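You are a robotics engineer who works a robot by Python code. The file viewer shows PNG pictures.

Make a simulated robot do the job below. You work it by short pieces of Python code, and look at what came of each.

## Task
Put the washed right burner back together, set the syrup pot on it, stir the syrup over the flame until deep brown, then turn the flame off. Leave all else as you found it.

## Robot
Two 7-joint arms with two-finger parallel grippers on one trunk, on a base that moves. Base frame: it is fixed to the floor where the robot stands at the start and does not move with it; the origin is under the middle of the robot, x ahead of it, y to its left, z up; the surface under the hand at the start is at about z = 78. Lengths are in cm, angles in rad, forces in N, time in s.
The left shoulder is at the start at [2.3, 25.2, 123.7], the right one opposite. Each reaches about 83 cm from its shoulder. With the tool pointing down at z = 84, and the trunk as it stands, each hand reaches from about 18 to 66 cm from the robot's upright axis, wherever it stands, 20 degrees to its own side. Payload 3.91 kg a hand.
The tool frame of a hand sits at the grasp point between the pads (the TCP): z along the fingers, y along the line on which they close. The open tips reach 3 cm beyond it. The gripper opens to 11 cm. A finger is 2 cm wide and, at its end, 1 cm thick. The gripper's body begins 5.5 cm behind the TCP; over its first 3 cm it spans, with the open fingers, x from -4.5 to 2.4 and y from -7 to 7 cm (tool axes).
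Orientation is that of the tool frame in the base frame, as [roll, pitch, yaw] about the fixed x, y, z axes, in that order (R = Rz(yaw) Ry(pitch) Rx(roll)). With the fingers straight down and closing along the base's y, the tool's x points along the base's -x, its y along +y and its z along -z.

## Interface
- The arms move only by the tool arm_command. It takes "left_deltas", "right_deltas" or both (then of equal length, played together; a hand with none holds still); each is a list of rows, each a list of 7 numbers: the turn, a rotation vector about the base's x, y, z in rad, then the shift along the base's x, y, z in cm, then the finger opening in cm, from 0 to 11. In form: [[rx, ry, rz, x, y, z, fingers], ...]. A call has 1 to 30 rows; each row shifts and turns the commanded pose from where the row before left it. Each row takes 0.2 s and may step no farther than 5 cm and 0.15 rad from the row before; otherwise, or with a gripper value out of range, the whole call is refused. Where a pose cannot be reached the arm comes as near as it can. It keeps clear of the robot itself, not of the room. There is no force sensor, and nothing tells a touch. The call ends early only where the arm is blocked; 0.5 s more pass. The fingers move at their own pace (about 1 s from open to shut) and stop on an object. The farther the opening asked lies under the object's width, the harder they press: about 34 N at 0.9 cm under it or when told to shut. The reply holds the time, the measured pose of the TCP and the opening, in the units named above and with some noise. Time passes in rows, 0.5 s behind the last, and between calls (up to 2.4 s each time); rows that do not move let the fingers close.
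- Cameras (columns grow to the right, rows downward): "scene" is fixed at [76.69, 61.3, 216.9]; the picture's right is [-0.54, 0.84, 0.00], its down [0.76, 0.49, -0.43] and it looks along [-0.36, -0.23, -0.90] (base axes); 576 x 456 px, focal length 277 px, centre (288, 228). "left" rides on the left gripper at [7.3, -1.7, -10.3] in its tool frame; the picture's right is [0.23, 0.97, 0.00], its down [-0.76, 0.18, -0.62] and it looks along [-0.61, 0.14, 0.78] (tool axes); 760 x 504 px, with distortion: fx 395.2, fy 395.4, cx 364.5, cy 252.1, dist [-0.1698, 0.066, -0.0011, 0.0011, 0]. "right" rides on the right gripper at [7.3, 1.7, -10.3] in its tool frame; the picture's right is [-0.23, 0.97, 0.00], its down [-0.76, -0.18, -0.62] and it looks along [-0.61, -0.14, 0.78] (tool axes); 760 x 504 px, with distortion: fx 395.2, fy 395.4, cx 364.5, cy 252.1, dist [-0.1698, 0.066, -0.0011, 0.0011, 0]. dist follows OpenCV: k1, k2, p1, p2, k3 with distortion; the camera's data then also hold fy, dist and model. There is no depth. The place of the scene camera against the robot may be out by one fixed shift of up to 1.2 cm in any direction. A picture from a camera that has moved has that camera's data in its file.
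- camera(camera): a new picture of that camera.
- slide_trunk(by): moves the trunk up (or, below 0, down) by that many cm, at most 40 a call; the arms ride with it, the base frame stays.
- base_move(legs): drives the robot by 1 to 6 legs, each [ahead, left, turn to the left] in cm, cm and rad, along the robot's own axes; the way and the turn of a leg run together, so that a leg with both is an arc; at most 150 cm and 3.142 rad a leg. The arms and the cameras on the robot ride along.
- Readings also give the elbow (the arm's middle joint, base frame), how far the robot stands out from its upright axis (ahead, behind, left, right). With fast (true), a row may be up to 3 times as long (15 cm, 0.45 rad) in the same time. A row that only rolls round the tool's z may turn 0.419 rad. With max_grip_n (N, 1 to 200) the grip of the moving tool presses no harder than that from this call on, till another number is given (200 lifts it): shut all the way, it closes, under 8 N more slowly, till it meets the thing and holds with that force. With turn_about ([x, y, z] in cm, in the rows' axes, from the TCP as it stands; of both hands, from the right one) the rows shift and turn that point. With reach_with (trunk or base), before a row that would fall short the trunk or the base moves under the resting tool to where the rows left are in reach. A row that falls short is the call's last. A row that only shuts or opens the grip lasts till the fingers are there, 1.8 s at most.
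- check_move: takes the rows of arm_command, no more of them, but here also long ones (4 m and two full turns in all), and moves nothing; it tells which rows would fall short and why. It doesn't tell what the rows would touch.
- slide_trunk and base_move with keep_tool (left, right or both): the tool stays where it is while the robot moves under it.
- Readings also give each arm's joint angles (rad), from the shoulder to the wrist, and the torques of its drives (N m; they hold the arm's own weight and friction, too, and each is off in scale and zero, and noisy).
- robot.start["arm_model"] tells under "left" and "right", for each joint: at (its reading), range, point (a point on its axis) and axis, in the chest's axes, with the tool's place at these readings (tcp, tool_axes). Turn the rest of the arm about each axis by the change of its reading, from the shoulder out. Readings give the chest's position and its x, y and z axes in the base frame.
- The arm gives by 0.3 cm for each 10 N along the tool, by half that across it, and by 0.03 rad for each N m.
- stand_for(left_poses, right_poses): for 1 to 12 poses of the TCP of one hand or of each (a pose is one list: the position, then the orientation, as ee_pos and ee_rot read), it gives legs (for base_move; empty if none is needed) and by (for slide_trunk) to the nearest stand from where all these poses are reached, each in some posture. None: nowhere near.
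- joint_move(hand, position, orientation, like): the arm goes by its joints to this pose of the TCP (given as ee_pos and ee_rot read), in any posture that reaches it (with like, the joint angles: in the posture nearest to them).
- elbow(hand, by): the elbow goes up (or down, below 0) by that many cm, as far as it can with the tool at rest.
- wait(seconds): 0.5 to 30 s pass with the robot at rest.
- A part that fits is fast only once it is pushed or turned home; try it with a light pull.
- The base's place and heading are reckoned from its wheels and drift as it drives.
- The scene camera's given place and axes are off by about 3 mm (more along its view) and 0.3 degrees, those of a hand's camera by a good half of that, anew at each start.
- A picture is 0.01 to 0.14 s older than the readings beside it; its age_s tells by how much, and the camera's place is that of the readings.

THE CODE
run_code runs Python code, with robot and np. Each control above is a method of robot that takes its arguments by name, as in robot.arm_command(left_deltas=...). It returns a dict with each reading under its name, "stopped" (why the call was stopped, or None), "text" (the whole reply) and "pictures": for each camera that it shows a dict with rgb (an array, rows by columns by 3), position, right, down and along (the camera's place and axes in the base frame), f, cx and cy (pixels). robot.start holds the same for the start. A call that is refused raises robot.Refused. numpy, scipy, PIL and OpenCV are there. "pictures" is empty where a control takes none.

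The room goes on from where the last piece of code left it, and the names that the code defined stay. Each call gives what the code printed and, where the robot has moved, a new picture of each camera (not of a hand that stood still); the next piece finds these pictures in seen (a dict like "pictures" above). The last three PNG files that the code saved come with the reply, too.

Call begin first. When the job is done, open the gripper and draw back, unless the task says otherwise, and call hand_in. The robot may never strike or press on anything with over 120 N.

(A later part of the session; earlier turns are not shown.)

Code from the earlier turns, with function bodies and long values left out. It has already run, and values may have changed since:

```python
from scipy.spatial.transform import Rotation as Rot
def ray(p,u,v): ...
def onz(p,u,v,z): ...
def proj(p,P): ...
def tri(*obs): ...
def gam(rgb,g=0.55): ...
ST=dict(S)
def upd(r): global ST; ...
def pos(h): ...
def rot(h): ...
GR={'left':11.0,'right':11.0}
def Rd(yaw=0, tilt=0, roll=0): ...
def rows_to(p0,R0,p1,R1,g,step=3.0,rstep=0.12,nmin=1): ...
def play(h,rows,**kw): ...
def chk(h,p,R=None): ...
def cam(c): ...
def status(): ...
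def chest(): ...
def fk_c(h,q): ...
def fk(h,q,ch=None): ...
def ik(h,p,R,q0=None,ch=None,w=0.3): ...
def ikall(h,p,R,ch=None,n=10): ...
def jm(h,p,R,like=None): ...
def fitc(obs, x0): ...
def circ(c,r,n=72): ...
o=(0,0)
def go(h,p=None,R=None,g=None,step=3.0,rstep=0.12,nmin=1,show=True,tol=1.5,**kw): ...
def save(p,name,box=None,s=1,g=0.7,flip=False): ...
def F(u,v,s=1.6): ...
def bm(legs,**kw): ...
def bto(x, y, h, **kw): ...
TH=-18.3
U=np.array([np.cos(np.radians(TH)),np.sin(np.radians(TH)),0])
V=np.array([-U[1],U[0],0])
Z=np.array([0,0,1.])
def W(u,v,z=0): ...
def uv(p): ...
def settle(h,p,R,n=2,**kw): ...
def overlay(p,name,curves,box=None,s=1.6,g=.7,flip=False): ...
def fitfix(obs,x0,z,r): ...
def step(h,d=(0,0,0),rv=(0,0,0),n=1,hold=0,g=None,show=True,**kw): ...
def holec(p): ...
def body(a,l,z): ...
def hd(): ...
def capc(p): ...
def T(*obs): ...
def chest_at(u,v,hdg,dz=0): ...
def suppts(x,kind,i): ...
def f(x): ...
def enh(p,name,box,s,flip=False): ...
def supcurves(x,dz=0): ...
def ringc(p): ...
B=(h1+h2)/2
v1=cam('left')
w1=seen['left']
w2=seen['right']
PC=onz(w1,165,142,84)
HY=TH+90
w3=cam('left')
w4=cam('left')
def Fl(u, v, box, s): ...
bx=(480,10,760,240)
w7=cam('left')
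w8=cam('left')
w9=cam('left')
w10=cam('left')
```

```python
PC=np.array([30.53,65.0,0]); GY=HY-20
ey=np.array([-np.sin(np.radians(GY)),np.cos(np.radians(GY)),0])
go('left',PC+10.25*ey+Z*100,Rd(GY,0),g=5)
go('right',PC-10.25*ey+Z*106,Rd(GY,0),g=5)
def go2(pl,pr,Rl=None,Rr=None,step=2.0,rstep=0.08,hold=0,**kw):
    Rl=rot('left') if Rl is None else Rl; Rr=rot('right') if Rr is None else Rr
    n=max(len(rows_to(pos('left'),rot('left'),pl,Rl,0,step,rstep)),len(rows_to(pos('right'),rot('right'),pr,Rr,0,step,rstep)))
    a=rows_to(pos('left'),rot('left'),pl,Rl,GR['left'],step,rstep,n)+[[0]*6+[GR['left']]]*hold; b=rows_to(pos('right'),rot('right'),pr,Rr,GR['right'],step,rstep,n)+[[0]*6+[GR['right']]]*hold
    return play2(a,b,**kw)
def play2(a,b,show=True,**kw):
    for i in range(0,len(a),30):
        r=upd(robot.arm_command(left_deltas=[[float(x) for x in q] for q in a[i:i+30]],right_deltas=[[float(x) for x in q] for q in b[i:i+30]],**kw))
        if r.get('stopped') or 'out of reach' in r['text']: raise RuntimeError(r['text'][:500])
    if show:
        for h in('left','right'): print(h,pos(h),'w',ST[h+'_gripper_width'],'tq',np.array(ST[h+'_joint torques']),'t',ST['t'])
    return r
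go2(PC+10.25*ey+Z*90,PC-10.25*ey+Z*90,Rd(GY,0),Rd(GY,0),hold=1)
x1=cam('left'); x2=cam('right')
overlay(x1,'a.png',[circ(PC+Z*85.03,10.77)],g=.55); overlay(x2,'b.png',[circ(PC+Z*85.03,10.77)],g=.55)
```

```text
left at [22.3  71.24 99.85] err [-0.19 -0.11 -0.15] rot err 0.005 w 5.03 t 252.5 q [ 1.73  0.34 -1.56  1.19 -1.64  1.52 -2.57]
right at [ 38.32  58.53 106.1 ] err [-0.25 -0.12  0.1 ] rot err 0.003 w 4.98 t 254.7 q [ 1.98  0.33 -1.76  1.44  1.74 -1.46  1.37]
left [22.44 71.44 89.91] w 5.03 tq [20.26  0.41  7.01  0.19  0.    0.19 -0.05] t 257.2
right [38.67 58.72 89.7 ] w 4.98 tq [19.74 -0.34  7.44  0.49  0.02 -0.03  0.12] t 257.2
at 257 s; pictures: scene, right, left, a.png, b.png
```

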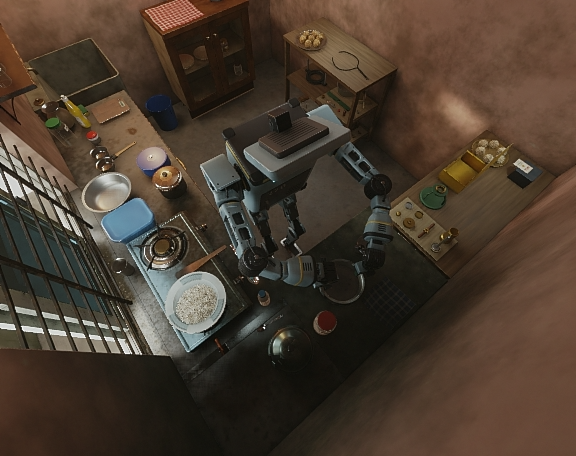

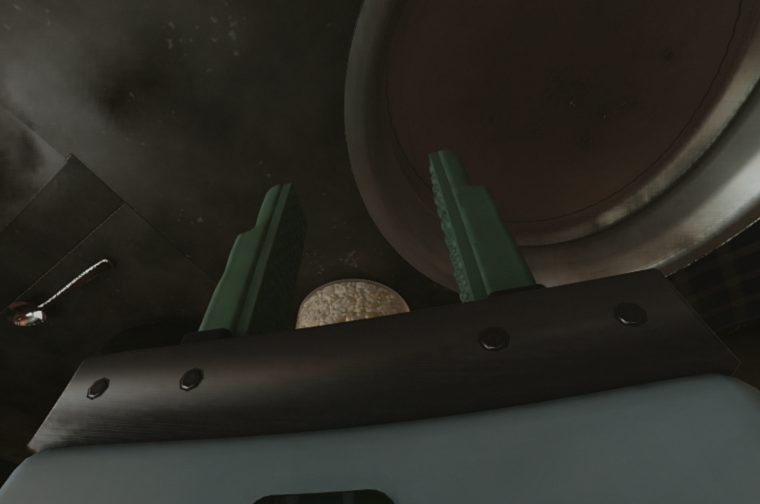

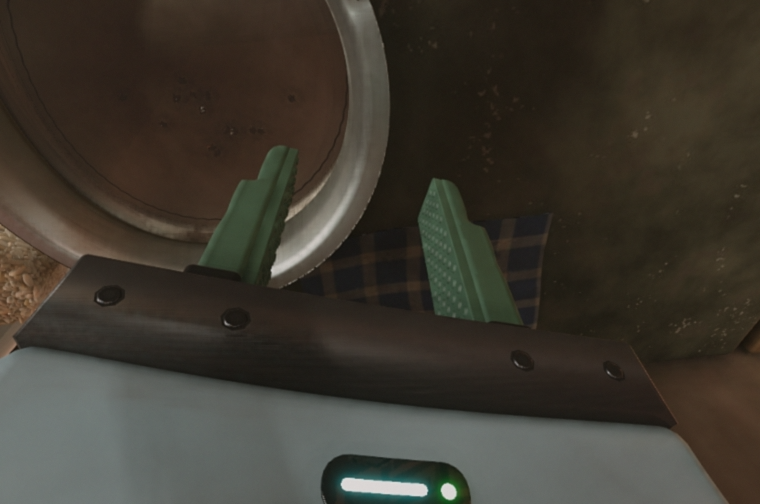

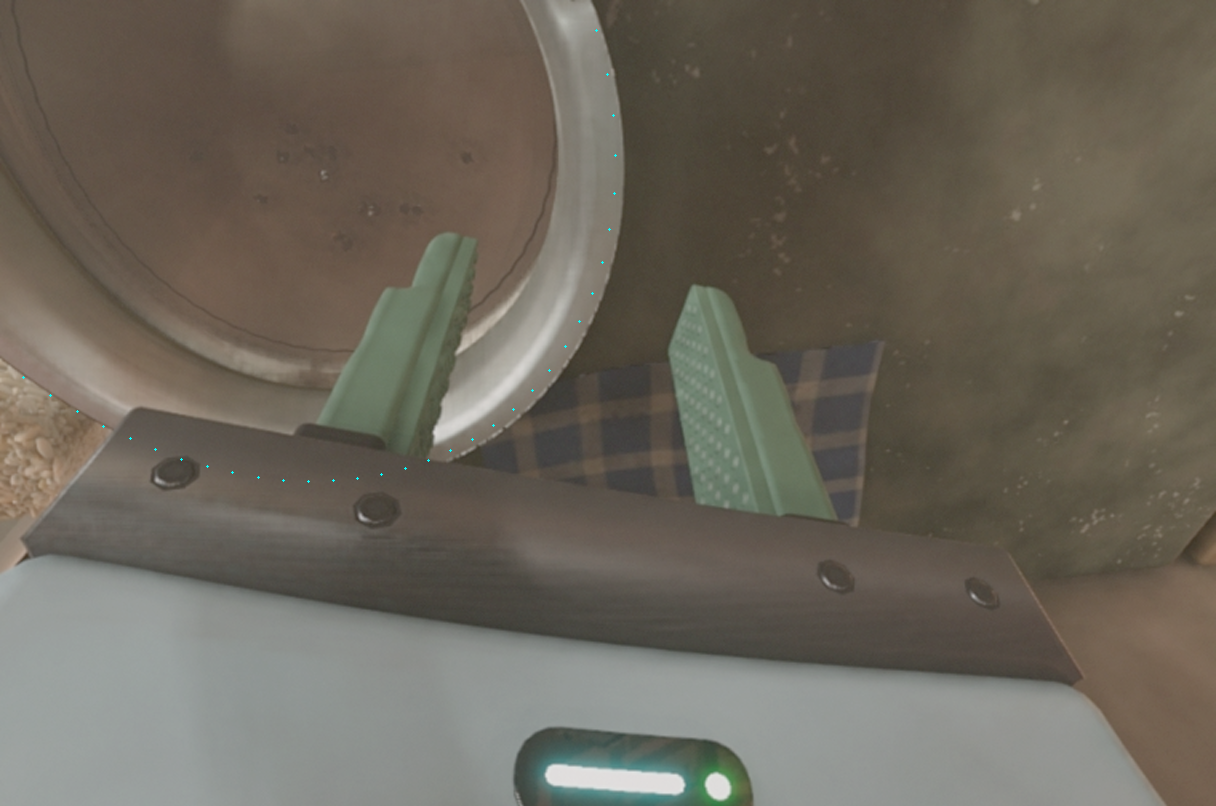

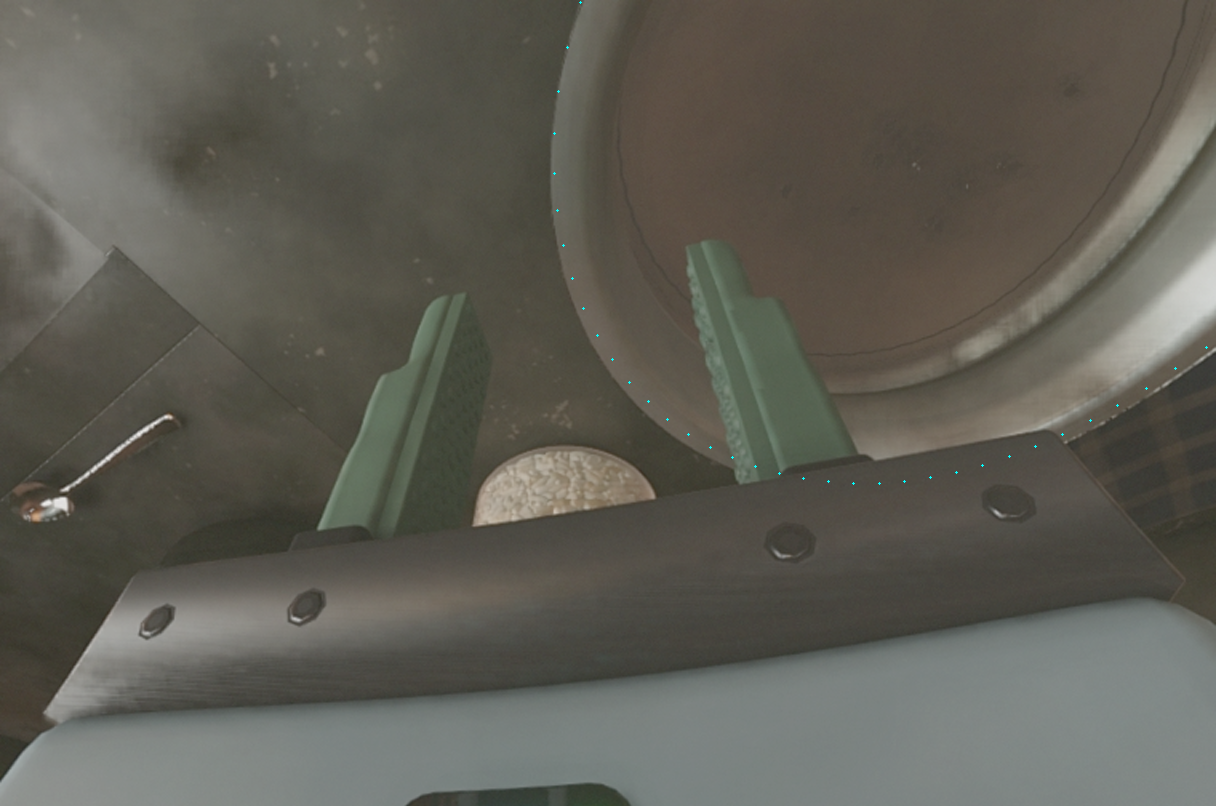

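```python
def step2(d=(0,0,0),n=1,hold=0,g=None,dl=(0,0,0),dr=(0,0,0),**kw):
    if g is not None: GR['left']=GR['right']=g
    d=np.array(d,float)
    a=[[0,0,0]+list((d+dl)/n)+[GR['left']]]*n+[[0]*6+[GR['left']]]*hold
    b=[[0,0,0]+list((d+dr)/n)+[GR['right']]]*n+[[0]*6+[GR['right']]]*hold
    return play2(a,b,**kw)
PC=PC+np.array([0.05,0.1,0])
go2(PC+10.35*ey+Z*86.0,PC-10.35*ey+Z*85.9,Rd(GY,0),Rd(GY,0),step=1,hold=1)
step2(g=2.5,hold=1,max_grip_n=200)
step2(g=0,hold=2)
x3=cam('left'); x4=cam('right'); save(x3,'a.png',s=1.2,g=.55)
step2(Z*1.5,n=4,hold=2)
x5=cam('left'); save(x5,'b.png',s=1.2,g=.55)
```

```text
left [22.6  71.38 86.21] w 5.03 tq [20.04 -0.77  6.45  0.23 -0.05  0.1  -0.06] t 258.6
right [38.72 58.5  86.13] w 4.98 tq [19.92 -0.93  6.47  0.76 -0.01 -0.08  0.05] t 258.6
left [22.61 71.39 86.2 ] w 2.54 tq [20.85 -0.25  6.39  0.24 -0.1   0.11  0.02] t 259.6
right [38.69 58.52 86.12] w 2.49 tq [19.66  0.67  6.95  0.66 -0.01 -0.24  0.  ] t 259.6
left [22.51 71.3  86.02] w 1.82 tq [21.32  2.32  6.12 -1.09 -1.03  0.33 -0.09] t 260.6
right [38.61 58.72 86.09] w 1.77 tq [19.03  0.09  5.97  0.96 -0.09 -1.09 -0.39] t 260.6
left [22.72 71.24 87.3 ] w 1.79 tq [23.71  1.08  6.97 -0.98 -1.1   0.37 -0.21] t 262.1
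right [38.73 58.78 87.47] w 1.74 tq [20.65 -0.32  7.17  0.59  0.03 -1.27 -0.53] t 262.1
at 262 s; pictures: scene, right, left, a.png, b.png
```

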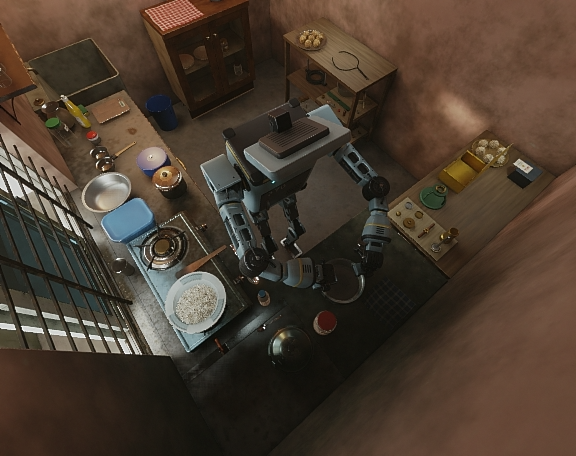

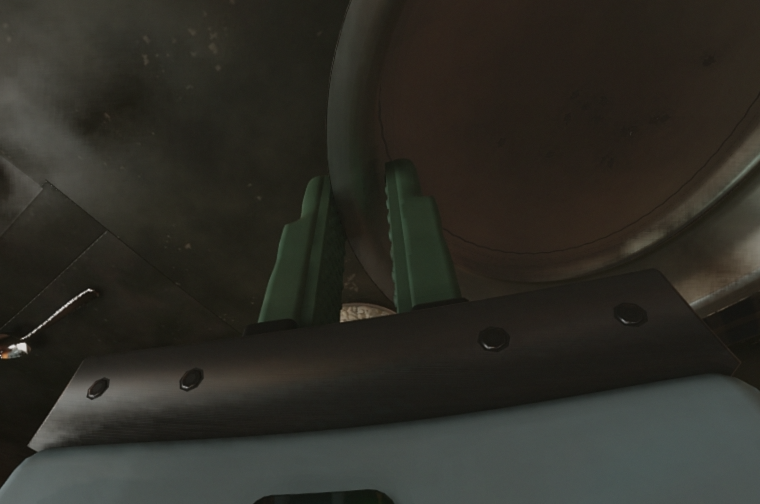

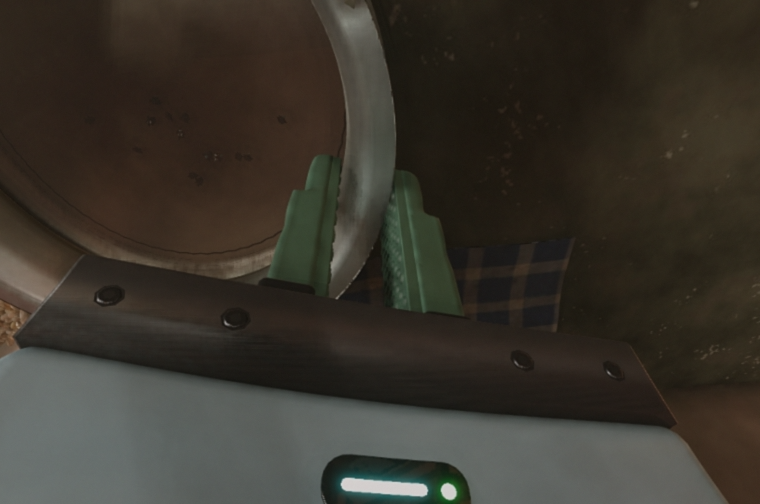

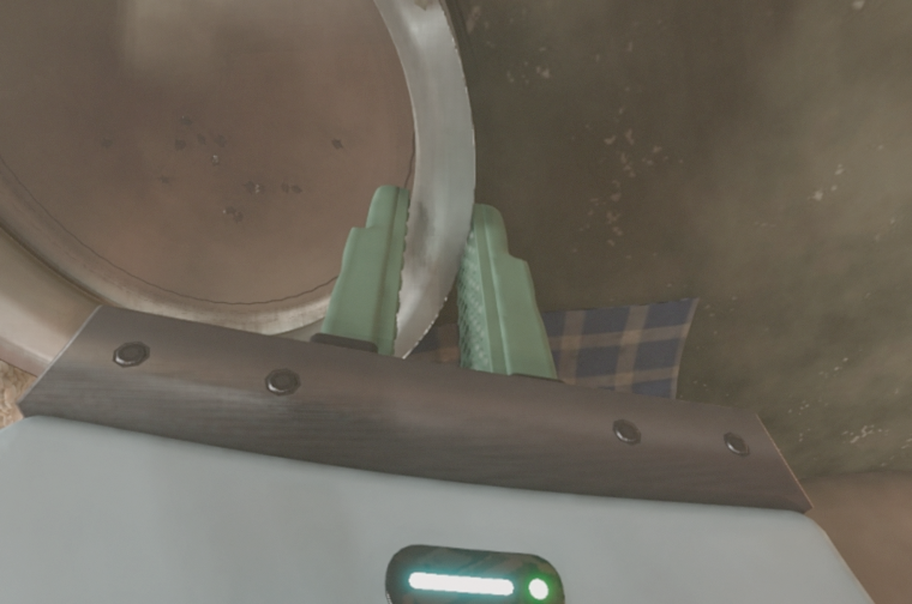

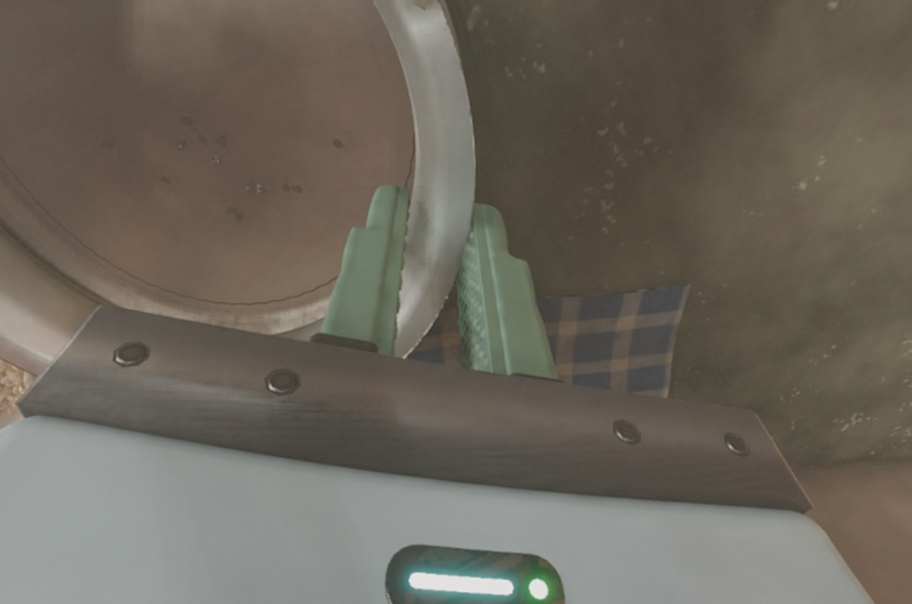

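```python
def mid(): return (pos('left')+pos('right'))/2
def rigid2(d=(0,0,0),yaw=0,n=10,hold=1,**kw):
    d=np.array(d,float); half=(pos('left')-pos('right'))/2; a=[];b=[]
    s=(1-np.cos(np.linspace(0,np.pi,n+1)))/2
    for i in range(n):
        R0=Rot.from_euler('z',yaw*s[i],degrees=True);R1=Rot.from_euler('z',yaw*s[i+1],degrees=True)
        e=R1.apply(half)-R0.apply(half); ds=s[i+1]-s[i]
        a.append([0,0,np.radians(yaw)*ds]+list(d*ds+e)+[GR['left']]); b.append([0,0,np.radians(yaw)*ds]+list(d*ds-e)+[GR['right']])
    a+=[[0]*6+[GR['left']]]*hold; b+=[[0]*6+[GR['right']]]*hold
    return play2(a,b,**kw)
rigid2(Z*(111-mid()[2])-2*V,0,n=22)
rigid2(body(46,0,111)-mid(),hd()-GY,n=16)
x6=cam('left'); save(x6,'a.png',s=1.2,g=.55)
```

```text
left [ 22.02  69.33 111.11] w 1.78 tq [23.04  2.06  8.14 -2.31 -1.38  0.57 -0.08] t 266.9
right [ 38.12  56.8  111.16] w 1.73 tq [19.77  0.64  7.91 -0.21  0.33 -1.68 -0.6 ] t 266.9
left [ 20.28  60.04 110.87] w 1.78 tq [20.01  2.41  8.73 -1.8  -0.84  1.17 -0.1 ] t 270.6
right [ 38.96  52.57 111.  ] w 1.73 tq [19.71  0.44  7.6  -0.15 -0.22 -1.48 -0.52] t 270.6
at 271 s; pictures: scene, right, left, a.png
```

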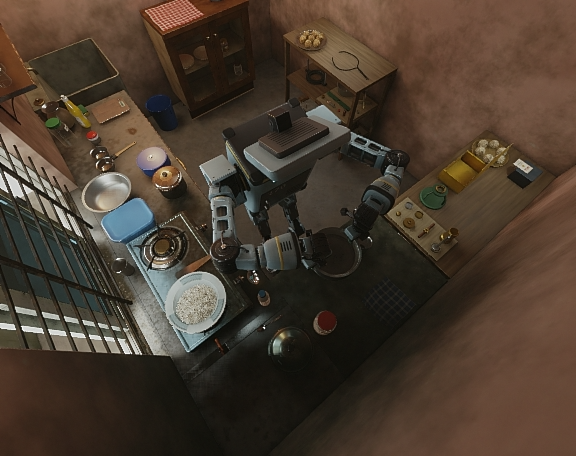

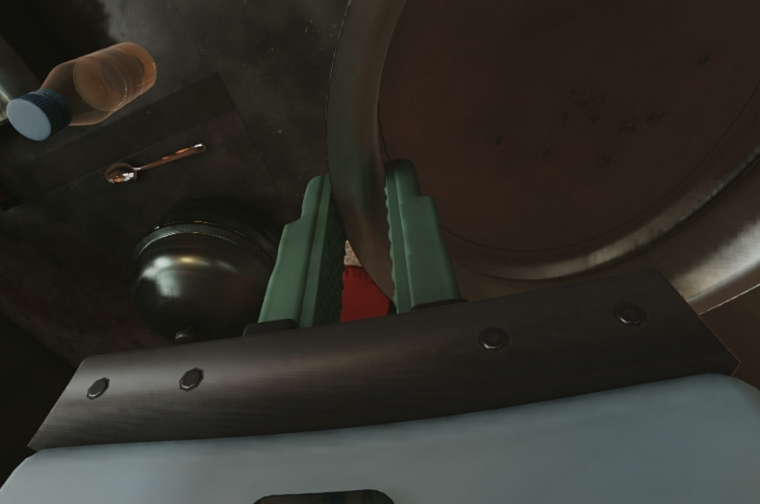

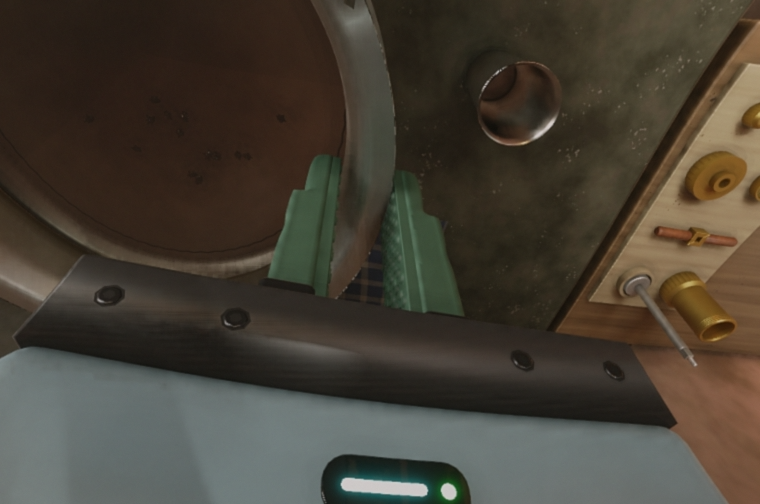

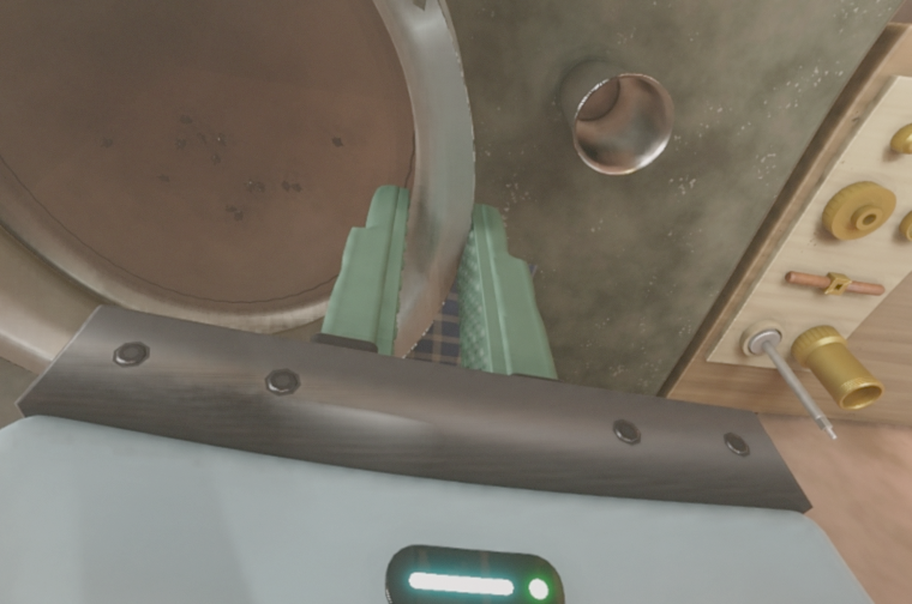

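```python
Bold=fitfix([(v1,[(569,240),(443,298),(466,420),(589,438),(657,338)],1.6,o)],B,90.0,5.16)
x,y,h=ST['robot x, y, heading']; bto(x,y,TH-2)
p=W(13,6); bto(p[0],p[1],hd())
print(uv(ST['robot x, y, heading']),hd(),ST['left_gripper_width'],ST['right_gripper_width'])
y1=cam('left'); y2=cam('right'); save(y1,'a.png',s=1.6); save(y2,'b.png',s=1.6)
```

```text
centre [ 67.97 -15.97] res [-0.16 -0.16 -0.07 -0.21 -0.07]
base [12.22, 13.61, -0.325] L [ 59.16   8.31 110.85] R [ 52.61 -10.92 111.08] t 274.6
base [13.97, 1.85, -0.324] L [ 61.11  -3.65 110.91] R [ 54.68 -23.13 110.9 ] t 276.6
[12.68  6.14 -0.32] -18.563832562238673 1.77 1.68
at 277 s; pictures: scene, right, left, a.png, b.png
```

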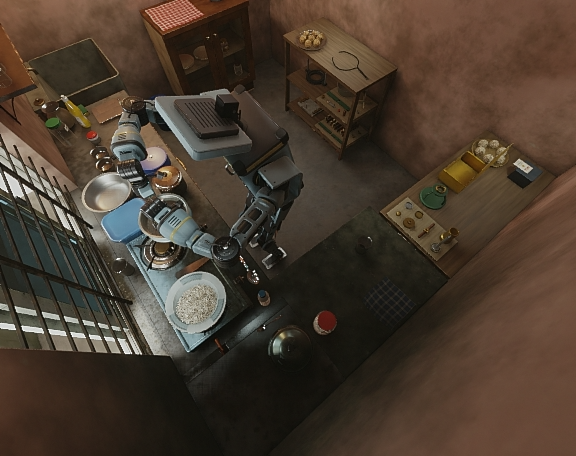

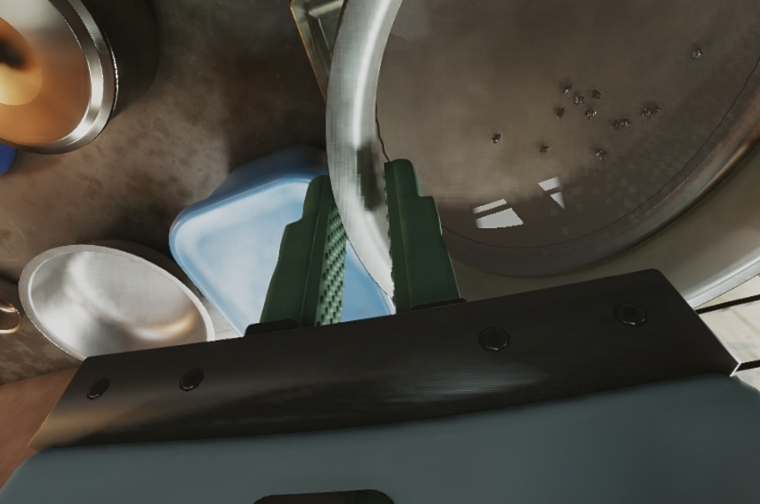

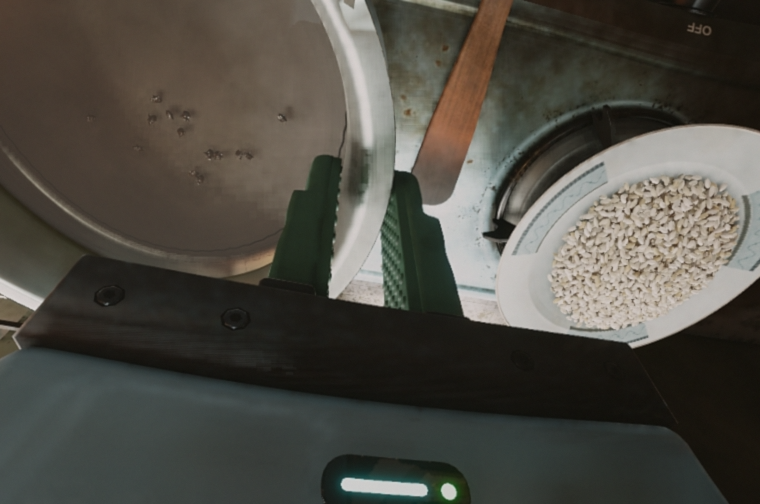

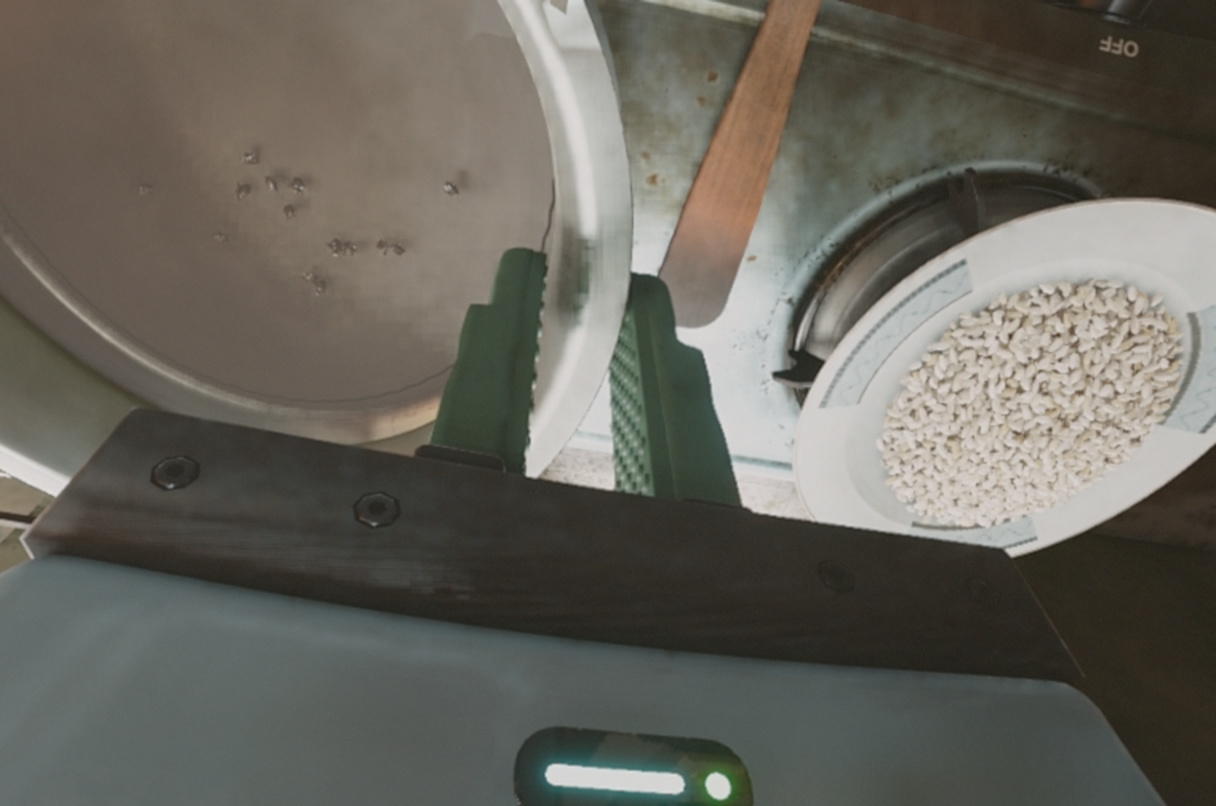

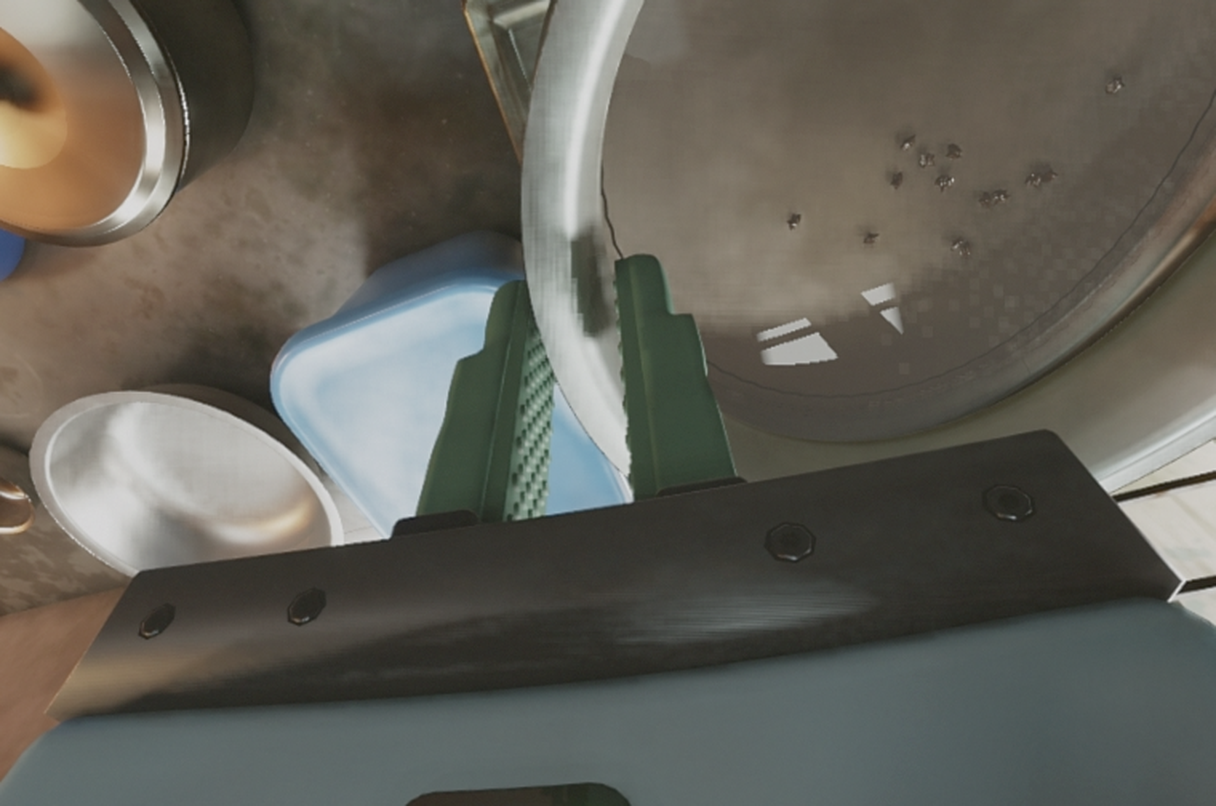

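```python
rigid2(-17*V+2*U,0,n=14)
y3=cam('left'); overlay(y3,'a.png',[circ(Bold+Z*90,5.16)])
```

```text
left [ 57.66 -20.44 110.83] w 1.74 tq [21.11  0.4   8.43 -0.25 -0.25  0.25 -0.06] t 279.9
right [ 51.39 -39.8  111.09] w 1.65 tq [18.19 -3.34  8.92  0.09  0.1  -0.37 -0.15] t 279.9
at 280 s; pictures: scene, right, left, a.png
```

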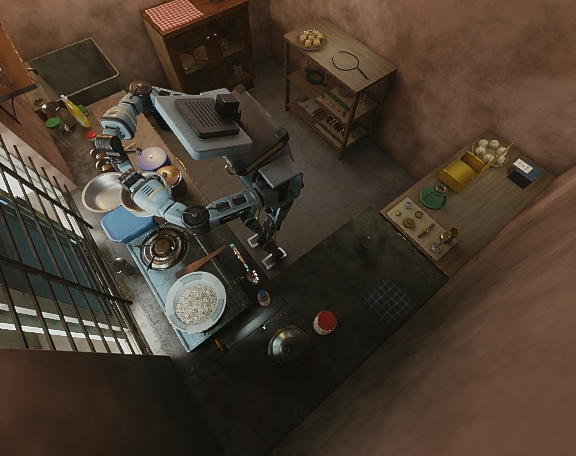

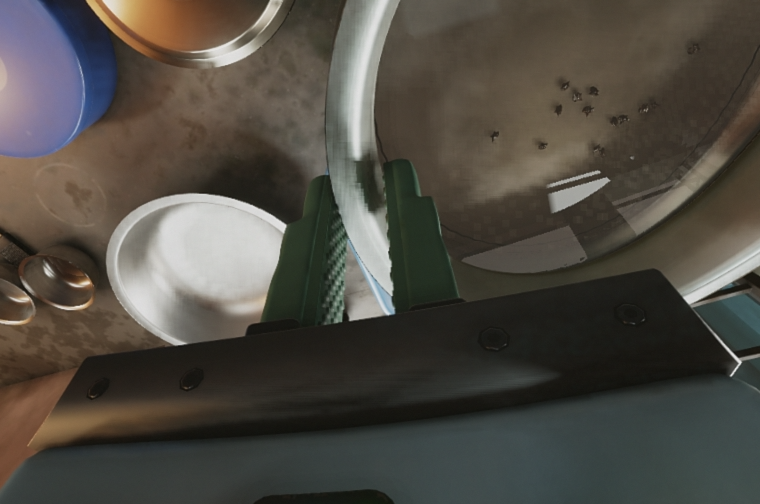

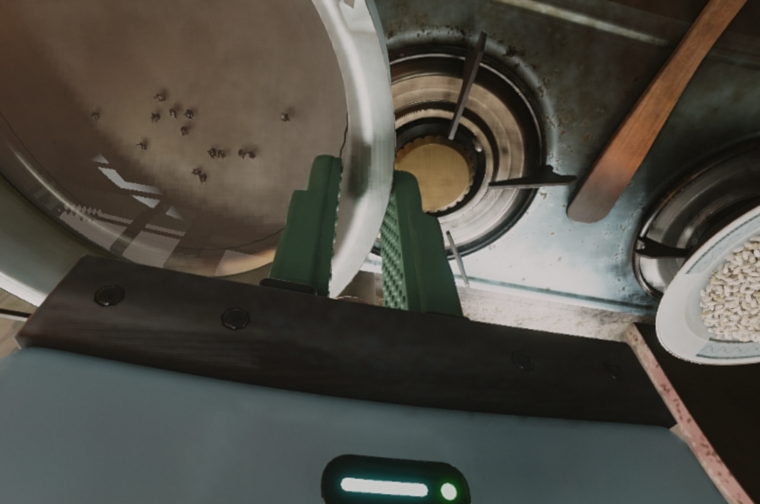

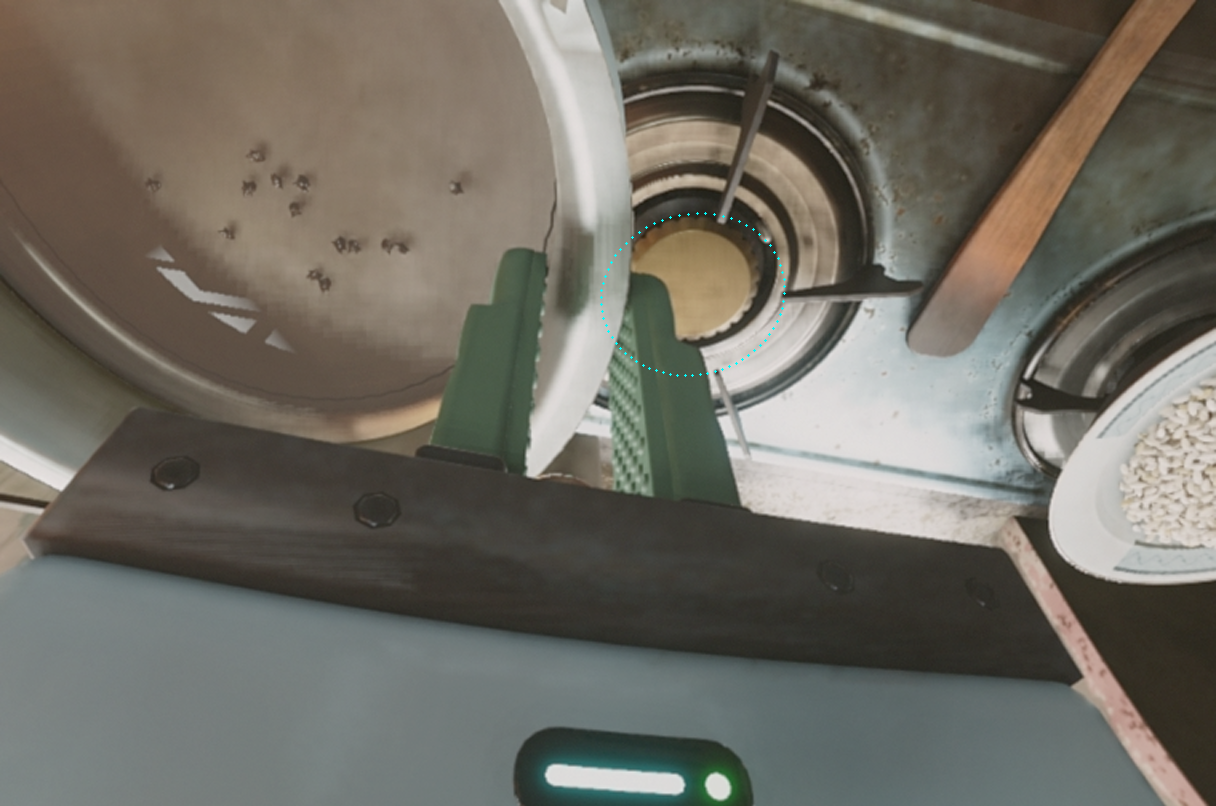

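```python
B=fitfix([(y3,[(722,222),(784,294),(716,370)],1.6,o)],Bold,90.0,5.05)
rigid2(B+Z*106-mid(),0,n=18)
rigid2(B+Z*99.2-mid(),0,n=8)
print(mid()-B)
for i in range(7):
    step2(Z*(-0.25)+((B-mid())*[1,1,0]*0.7 if i==0 else 0),hold=1)
```

```text
centre [ 68.12 -15.93] res [-0.1   0.06 -0.1 ]
left [ 71.27  -6.13 105.98] w 1.76 tq [22.99 -1.4   8.48 -0.21 -0.24  0.11 -0.08] t 283.7
right [ 64.9  -25.69 106.01] w 1.65 tq [22.01 -0.83  8.91 -0.04  0.16 -0.11 -0.27] t 283.7
left [71.27 -6.37 99.13] w 1.76 tq [22.17 -2.43  8.84  1.32  0.06  0.01 -0.2 ] t 285.7
right [ 64.87 -25.78  99.31] w 1.65 tq [23.5  -2.85  8.25  0.92 -0.03  0.22 -0.19] t 285.7
[-0.05 -0.14 99.22]
left [71.36 -6.23 99.01] w 1.76 tq [22.08 -1.28  8.59  1.13 -0.03  0.11 -0.23] t 286.2
right [ 64.89 -25.53  99.11] w 1.65 tq [22.84 -2.12  8.64  0.31 -0.15  0.09 -0.18] t 286.2
left [71.4  -6.12 98.74] w 1.76 tq [21.29 -0.81  7.77  1.13 -0.09  0.24 -0.25] t 286.7
right [ 64.86 -25.57  98.72] w 1.65 tq [22.26 -2.13  8.33  0.58 -0.3   0.05 -0.12] t 286.7
left [71.39 -6.12 98.71] w 1.76 tq [20.37 -1.57  7.33  0.9  -0.03  0.07 -0.2 ] t 287.3
right [ 64.84 -25.6   98.73] w 1.65 tq [20.78 -1.75  6.83  0.97 -0.23  0.3  -0.17] t 287.3
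left [71.26 -6.2  98.58] w 1.76 tq [18.43 -2.56  6.46  0.38 -0.01  0.03 -0.24] t 287.9
right [ 64.92 -25.68  98.55] w 1.65 tq [19.66 -2.28  7.13  1.47  0.18  0.27 -0.08] t 287.9
left [71.26 -6.2  98.58] w 1.76 tq [16.88 -1.51  4.95  0.05 -0.23  0.01 -0.23] t 288.4
right [ 64.92 -25.67  98.55] w 1.65 tq [17.2  -3.04  5.54  1.89  0.32  0.11 -0.06] t 288.4
left [71.27 -6.2  98.58] w 1.76 tq [12.1  -1.42  3.11 -0.08 -0.29 -0.29 -0.24] t 288.9
right [ 64.91 -25.67  98.55] w 1.65 tq [13.67 -3.71  4.41  2.09  0.44  0.08 -0.05] t 288.9
left [71.27 -6.2  98.58] w 1.73 tq [11.06 -1.63  2.    0.28 -0.14 -0.18 -0.18] t 289.5
right [ 64.91 -25.67  98.54] w 1.64 tq [10.25 -3.36  2.71  1.83  0.43  0.26 -0.08] t 289.5
at 290 s; pictures: scene, right, left
```

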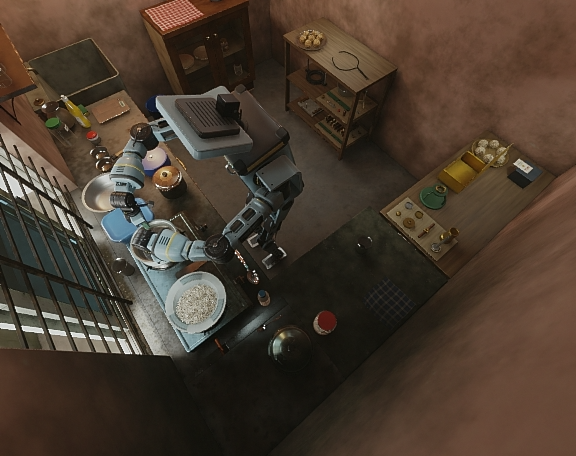

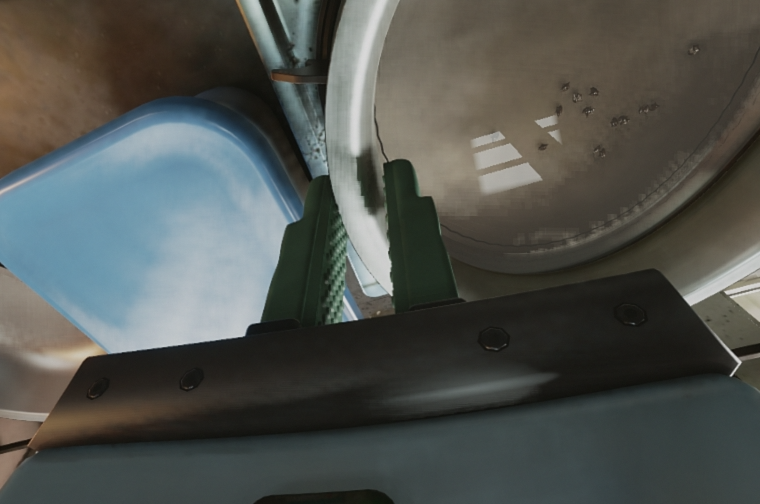

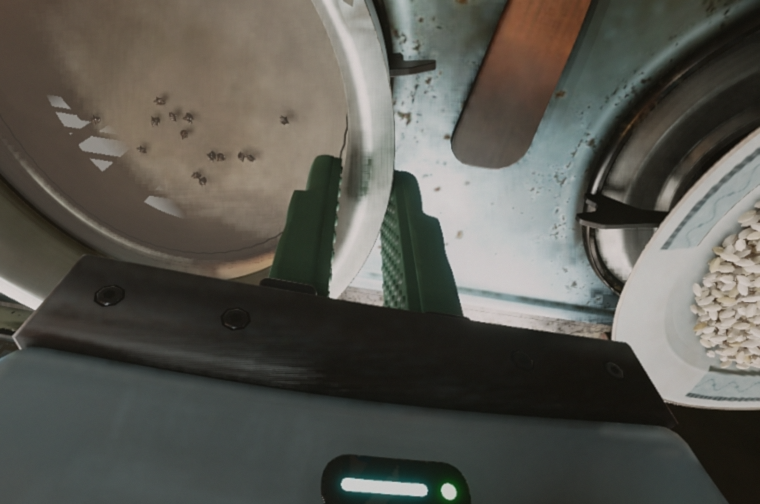

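```python
step2(Z*0.85,n=2,hold=1)
step2(g=4.5,hold=2)
step2(Z*7,n=5,hold=1)
go('right',body(40,-28,110),Rd(hd(),0),g=8)
go('left',B-3*U+Z*116,Rd(TH,-14),g=11)
z1=cam('left'); overlay(z1,'a.png',[circ(B+Z*97.55,10.9)])
```

```text
left [71.28 -6.2  98.58] w 1.73 tq [19.4  -1.14  7.35  0.98 -0.13 -0.17 -0.22] t 290.3
right [ 64.91 -25.67  98.55] w 1.64 tq [21.79 -2.11  7.91  0.73  0.19 -0.19 -0.1 ] t 290.3
left [71.22 -6.15 98.18] w 4.43 tq [20.39 -0.25  7.6  -0.03 -0.15  0.02 -0.07] t 292.1
right [ 64.83 -25.48  98.4 ] w 4.51 tq [21.29 -0.08  7.53 -0.43  0.04 -0.05  0.06] t 292.1
left [ 71.25  -6.06 105.2 ] w 4.43 tq [20.95 -0.23  7.48 -0.65 -0.07  0.12 -0.03] t 293.8
right [ 64.79 -25.51 105.36] w 4.51 tq [21.73 -0.59  6.97 -0.44  0.04 -0.09  0.01] t 293.8
right at [ 43.08 -37.43 110.08] err [0.1  0.02 0.08] rot err 0.009 w 8.01 t 296.5 q [ 2.09  1.04 -1.72  2.08  1.74 -1.58  1.02]
left at [ 65.41 -15.2  115.87] err [ 0.14 -0.21 -0.13] rot err 0.002 w 10.99 t 298.7 q [ 1.96 -0.07 -1.43  0.72 -1.39  1.93 -2.28]
at 299 s; pictures: scene, right, left, a.png
```

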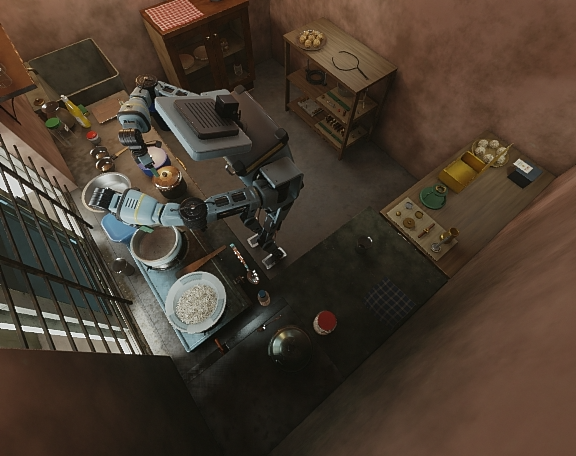

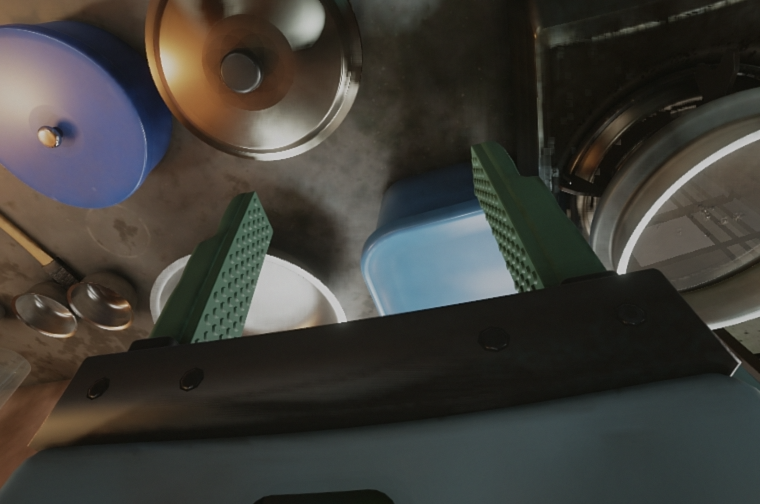

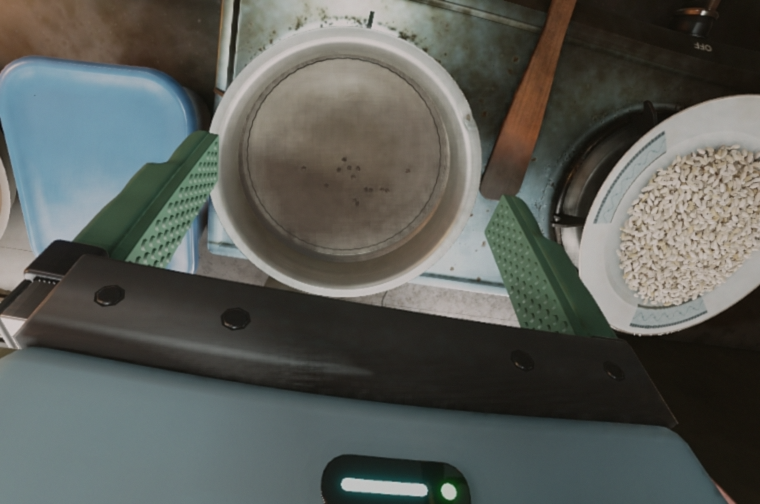

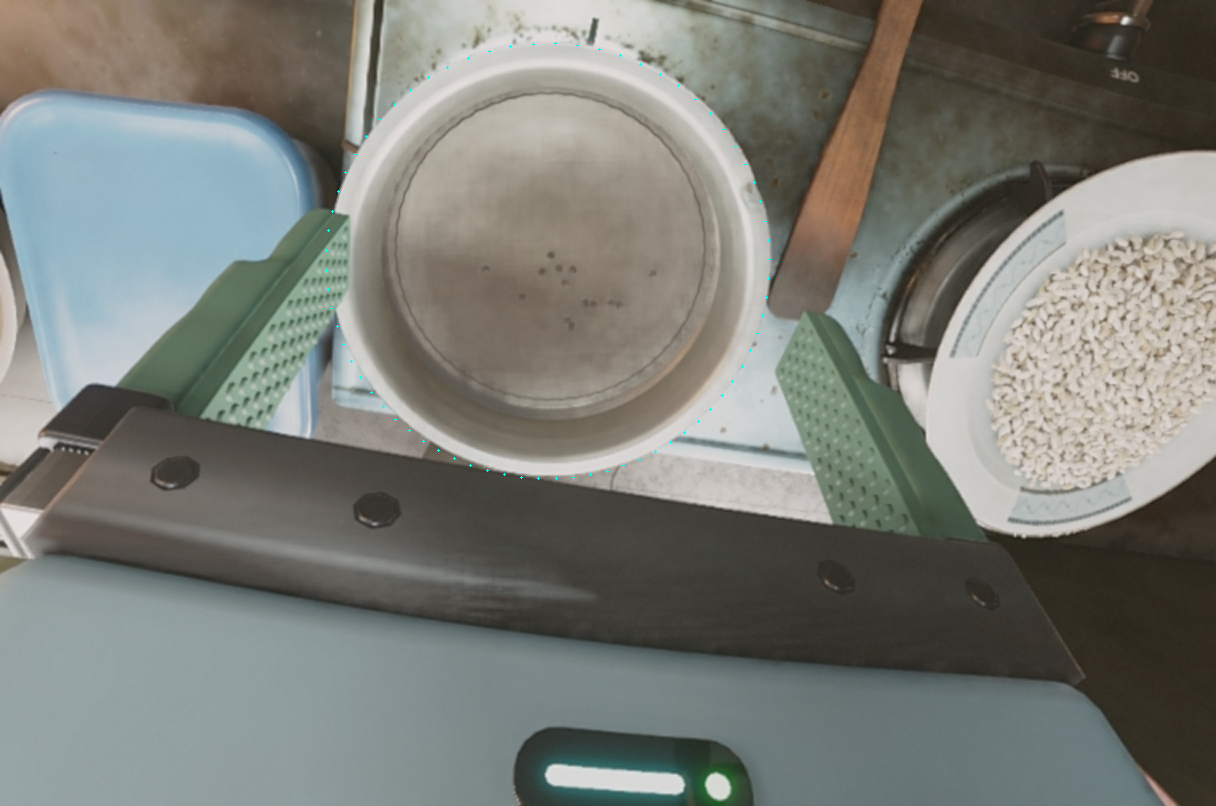

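```python
go('left',W(52,20,108),Rd(TH,0))
go('left',W(50,21,102),Rd(TH,-5)); s1_=cam('left'); save(s1_,'a.png',s=1.6,g=.6)
go('left',W(42,21,93),Rd(TH,30)); s2_=cam('left'); save(s2_,'b.png',s=1.6,g=.6)
```

```text
left at [ 55.48   2.81 108.38] err [-0.17  0.15  0.38] rot err 0.003 w 10.99 t 300.8 q [ 1.95  0.69 -1.61  2.07 -1.45  1.57 -1.76]
left at [ 54.18   4.36 101.78] err [ 0.11  0.12 -0.22] rot err 0.005 w 10.99 t 301.8 q [ 1.84  0.71 -1.69  2.08 -1.51  1.49 -1.78]
left at [47.93  5.89 94.76] err [ 1.46 -0.86  1.76] rot err 0.130 w 10.99 t 303.2 q [ 1.68  0.7  -1.92  2.51 -2.37  1.53 -1.23]
Traceback (most recent call last):
  File "code67", line 4, in <module>
    go('left',W(42,21,93),Rd(TH,30)); s2_=cam('left'); save(s2_,'b.png',s=1.6,g=.6)
    ~~^^^^^^^^^^^^^^^^^^^^^^^^^^^^^^
  File "code11", line 10, in go
    if r.get('stopped') or e>tol or re>0.15: raise RuntimeError('fell short: '+r['text'][:400])
                                             ^^^^^^^^^^^^^^^^^^^^^^^^^^^^^^^^^^^^^^^^^^^^^^^^^^
RuntimeError: fell short: t: 303.2
left_ee_pos: [47.93, 5.89, 94.76]
left_ee_rot: [-3.14, 0.394, 2.831]
left_gripper_width: 10.99
left_joint angles: [1.676, 0.703, -1.92, 2.51, -2.367, 1.531, -1.227]
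left_joint torques: [12.01, 0.42, 5.74, 1.99, -0.44, 0.23, -0.05]
left_elbow: [56.21, 34.19, 118.72]
left hand out of reach, approached as far as the arm can: row 5 (row 5: joint 4 at its end (1 is at the shoulder); short by 0
at 303 s; pictures: scene, left, a.png
```

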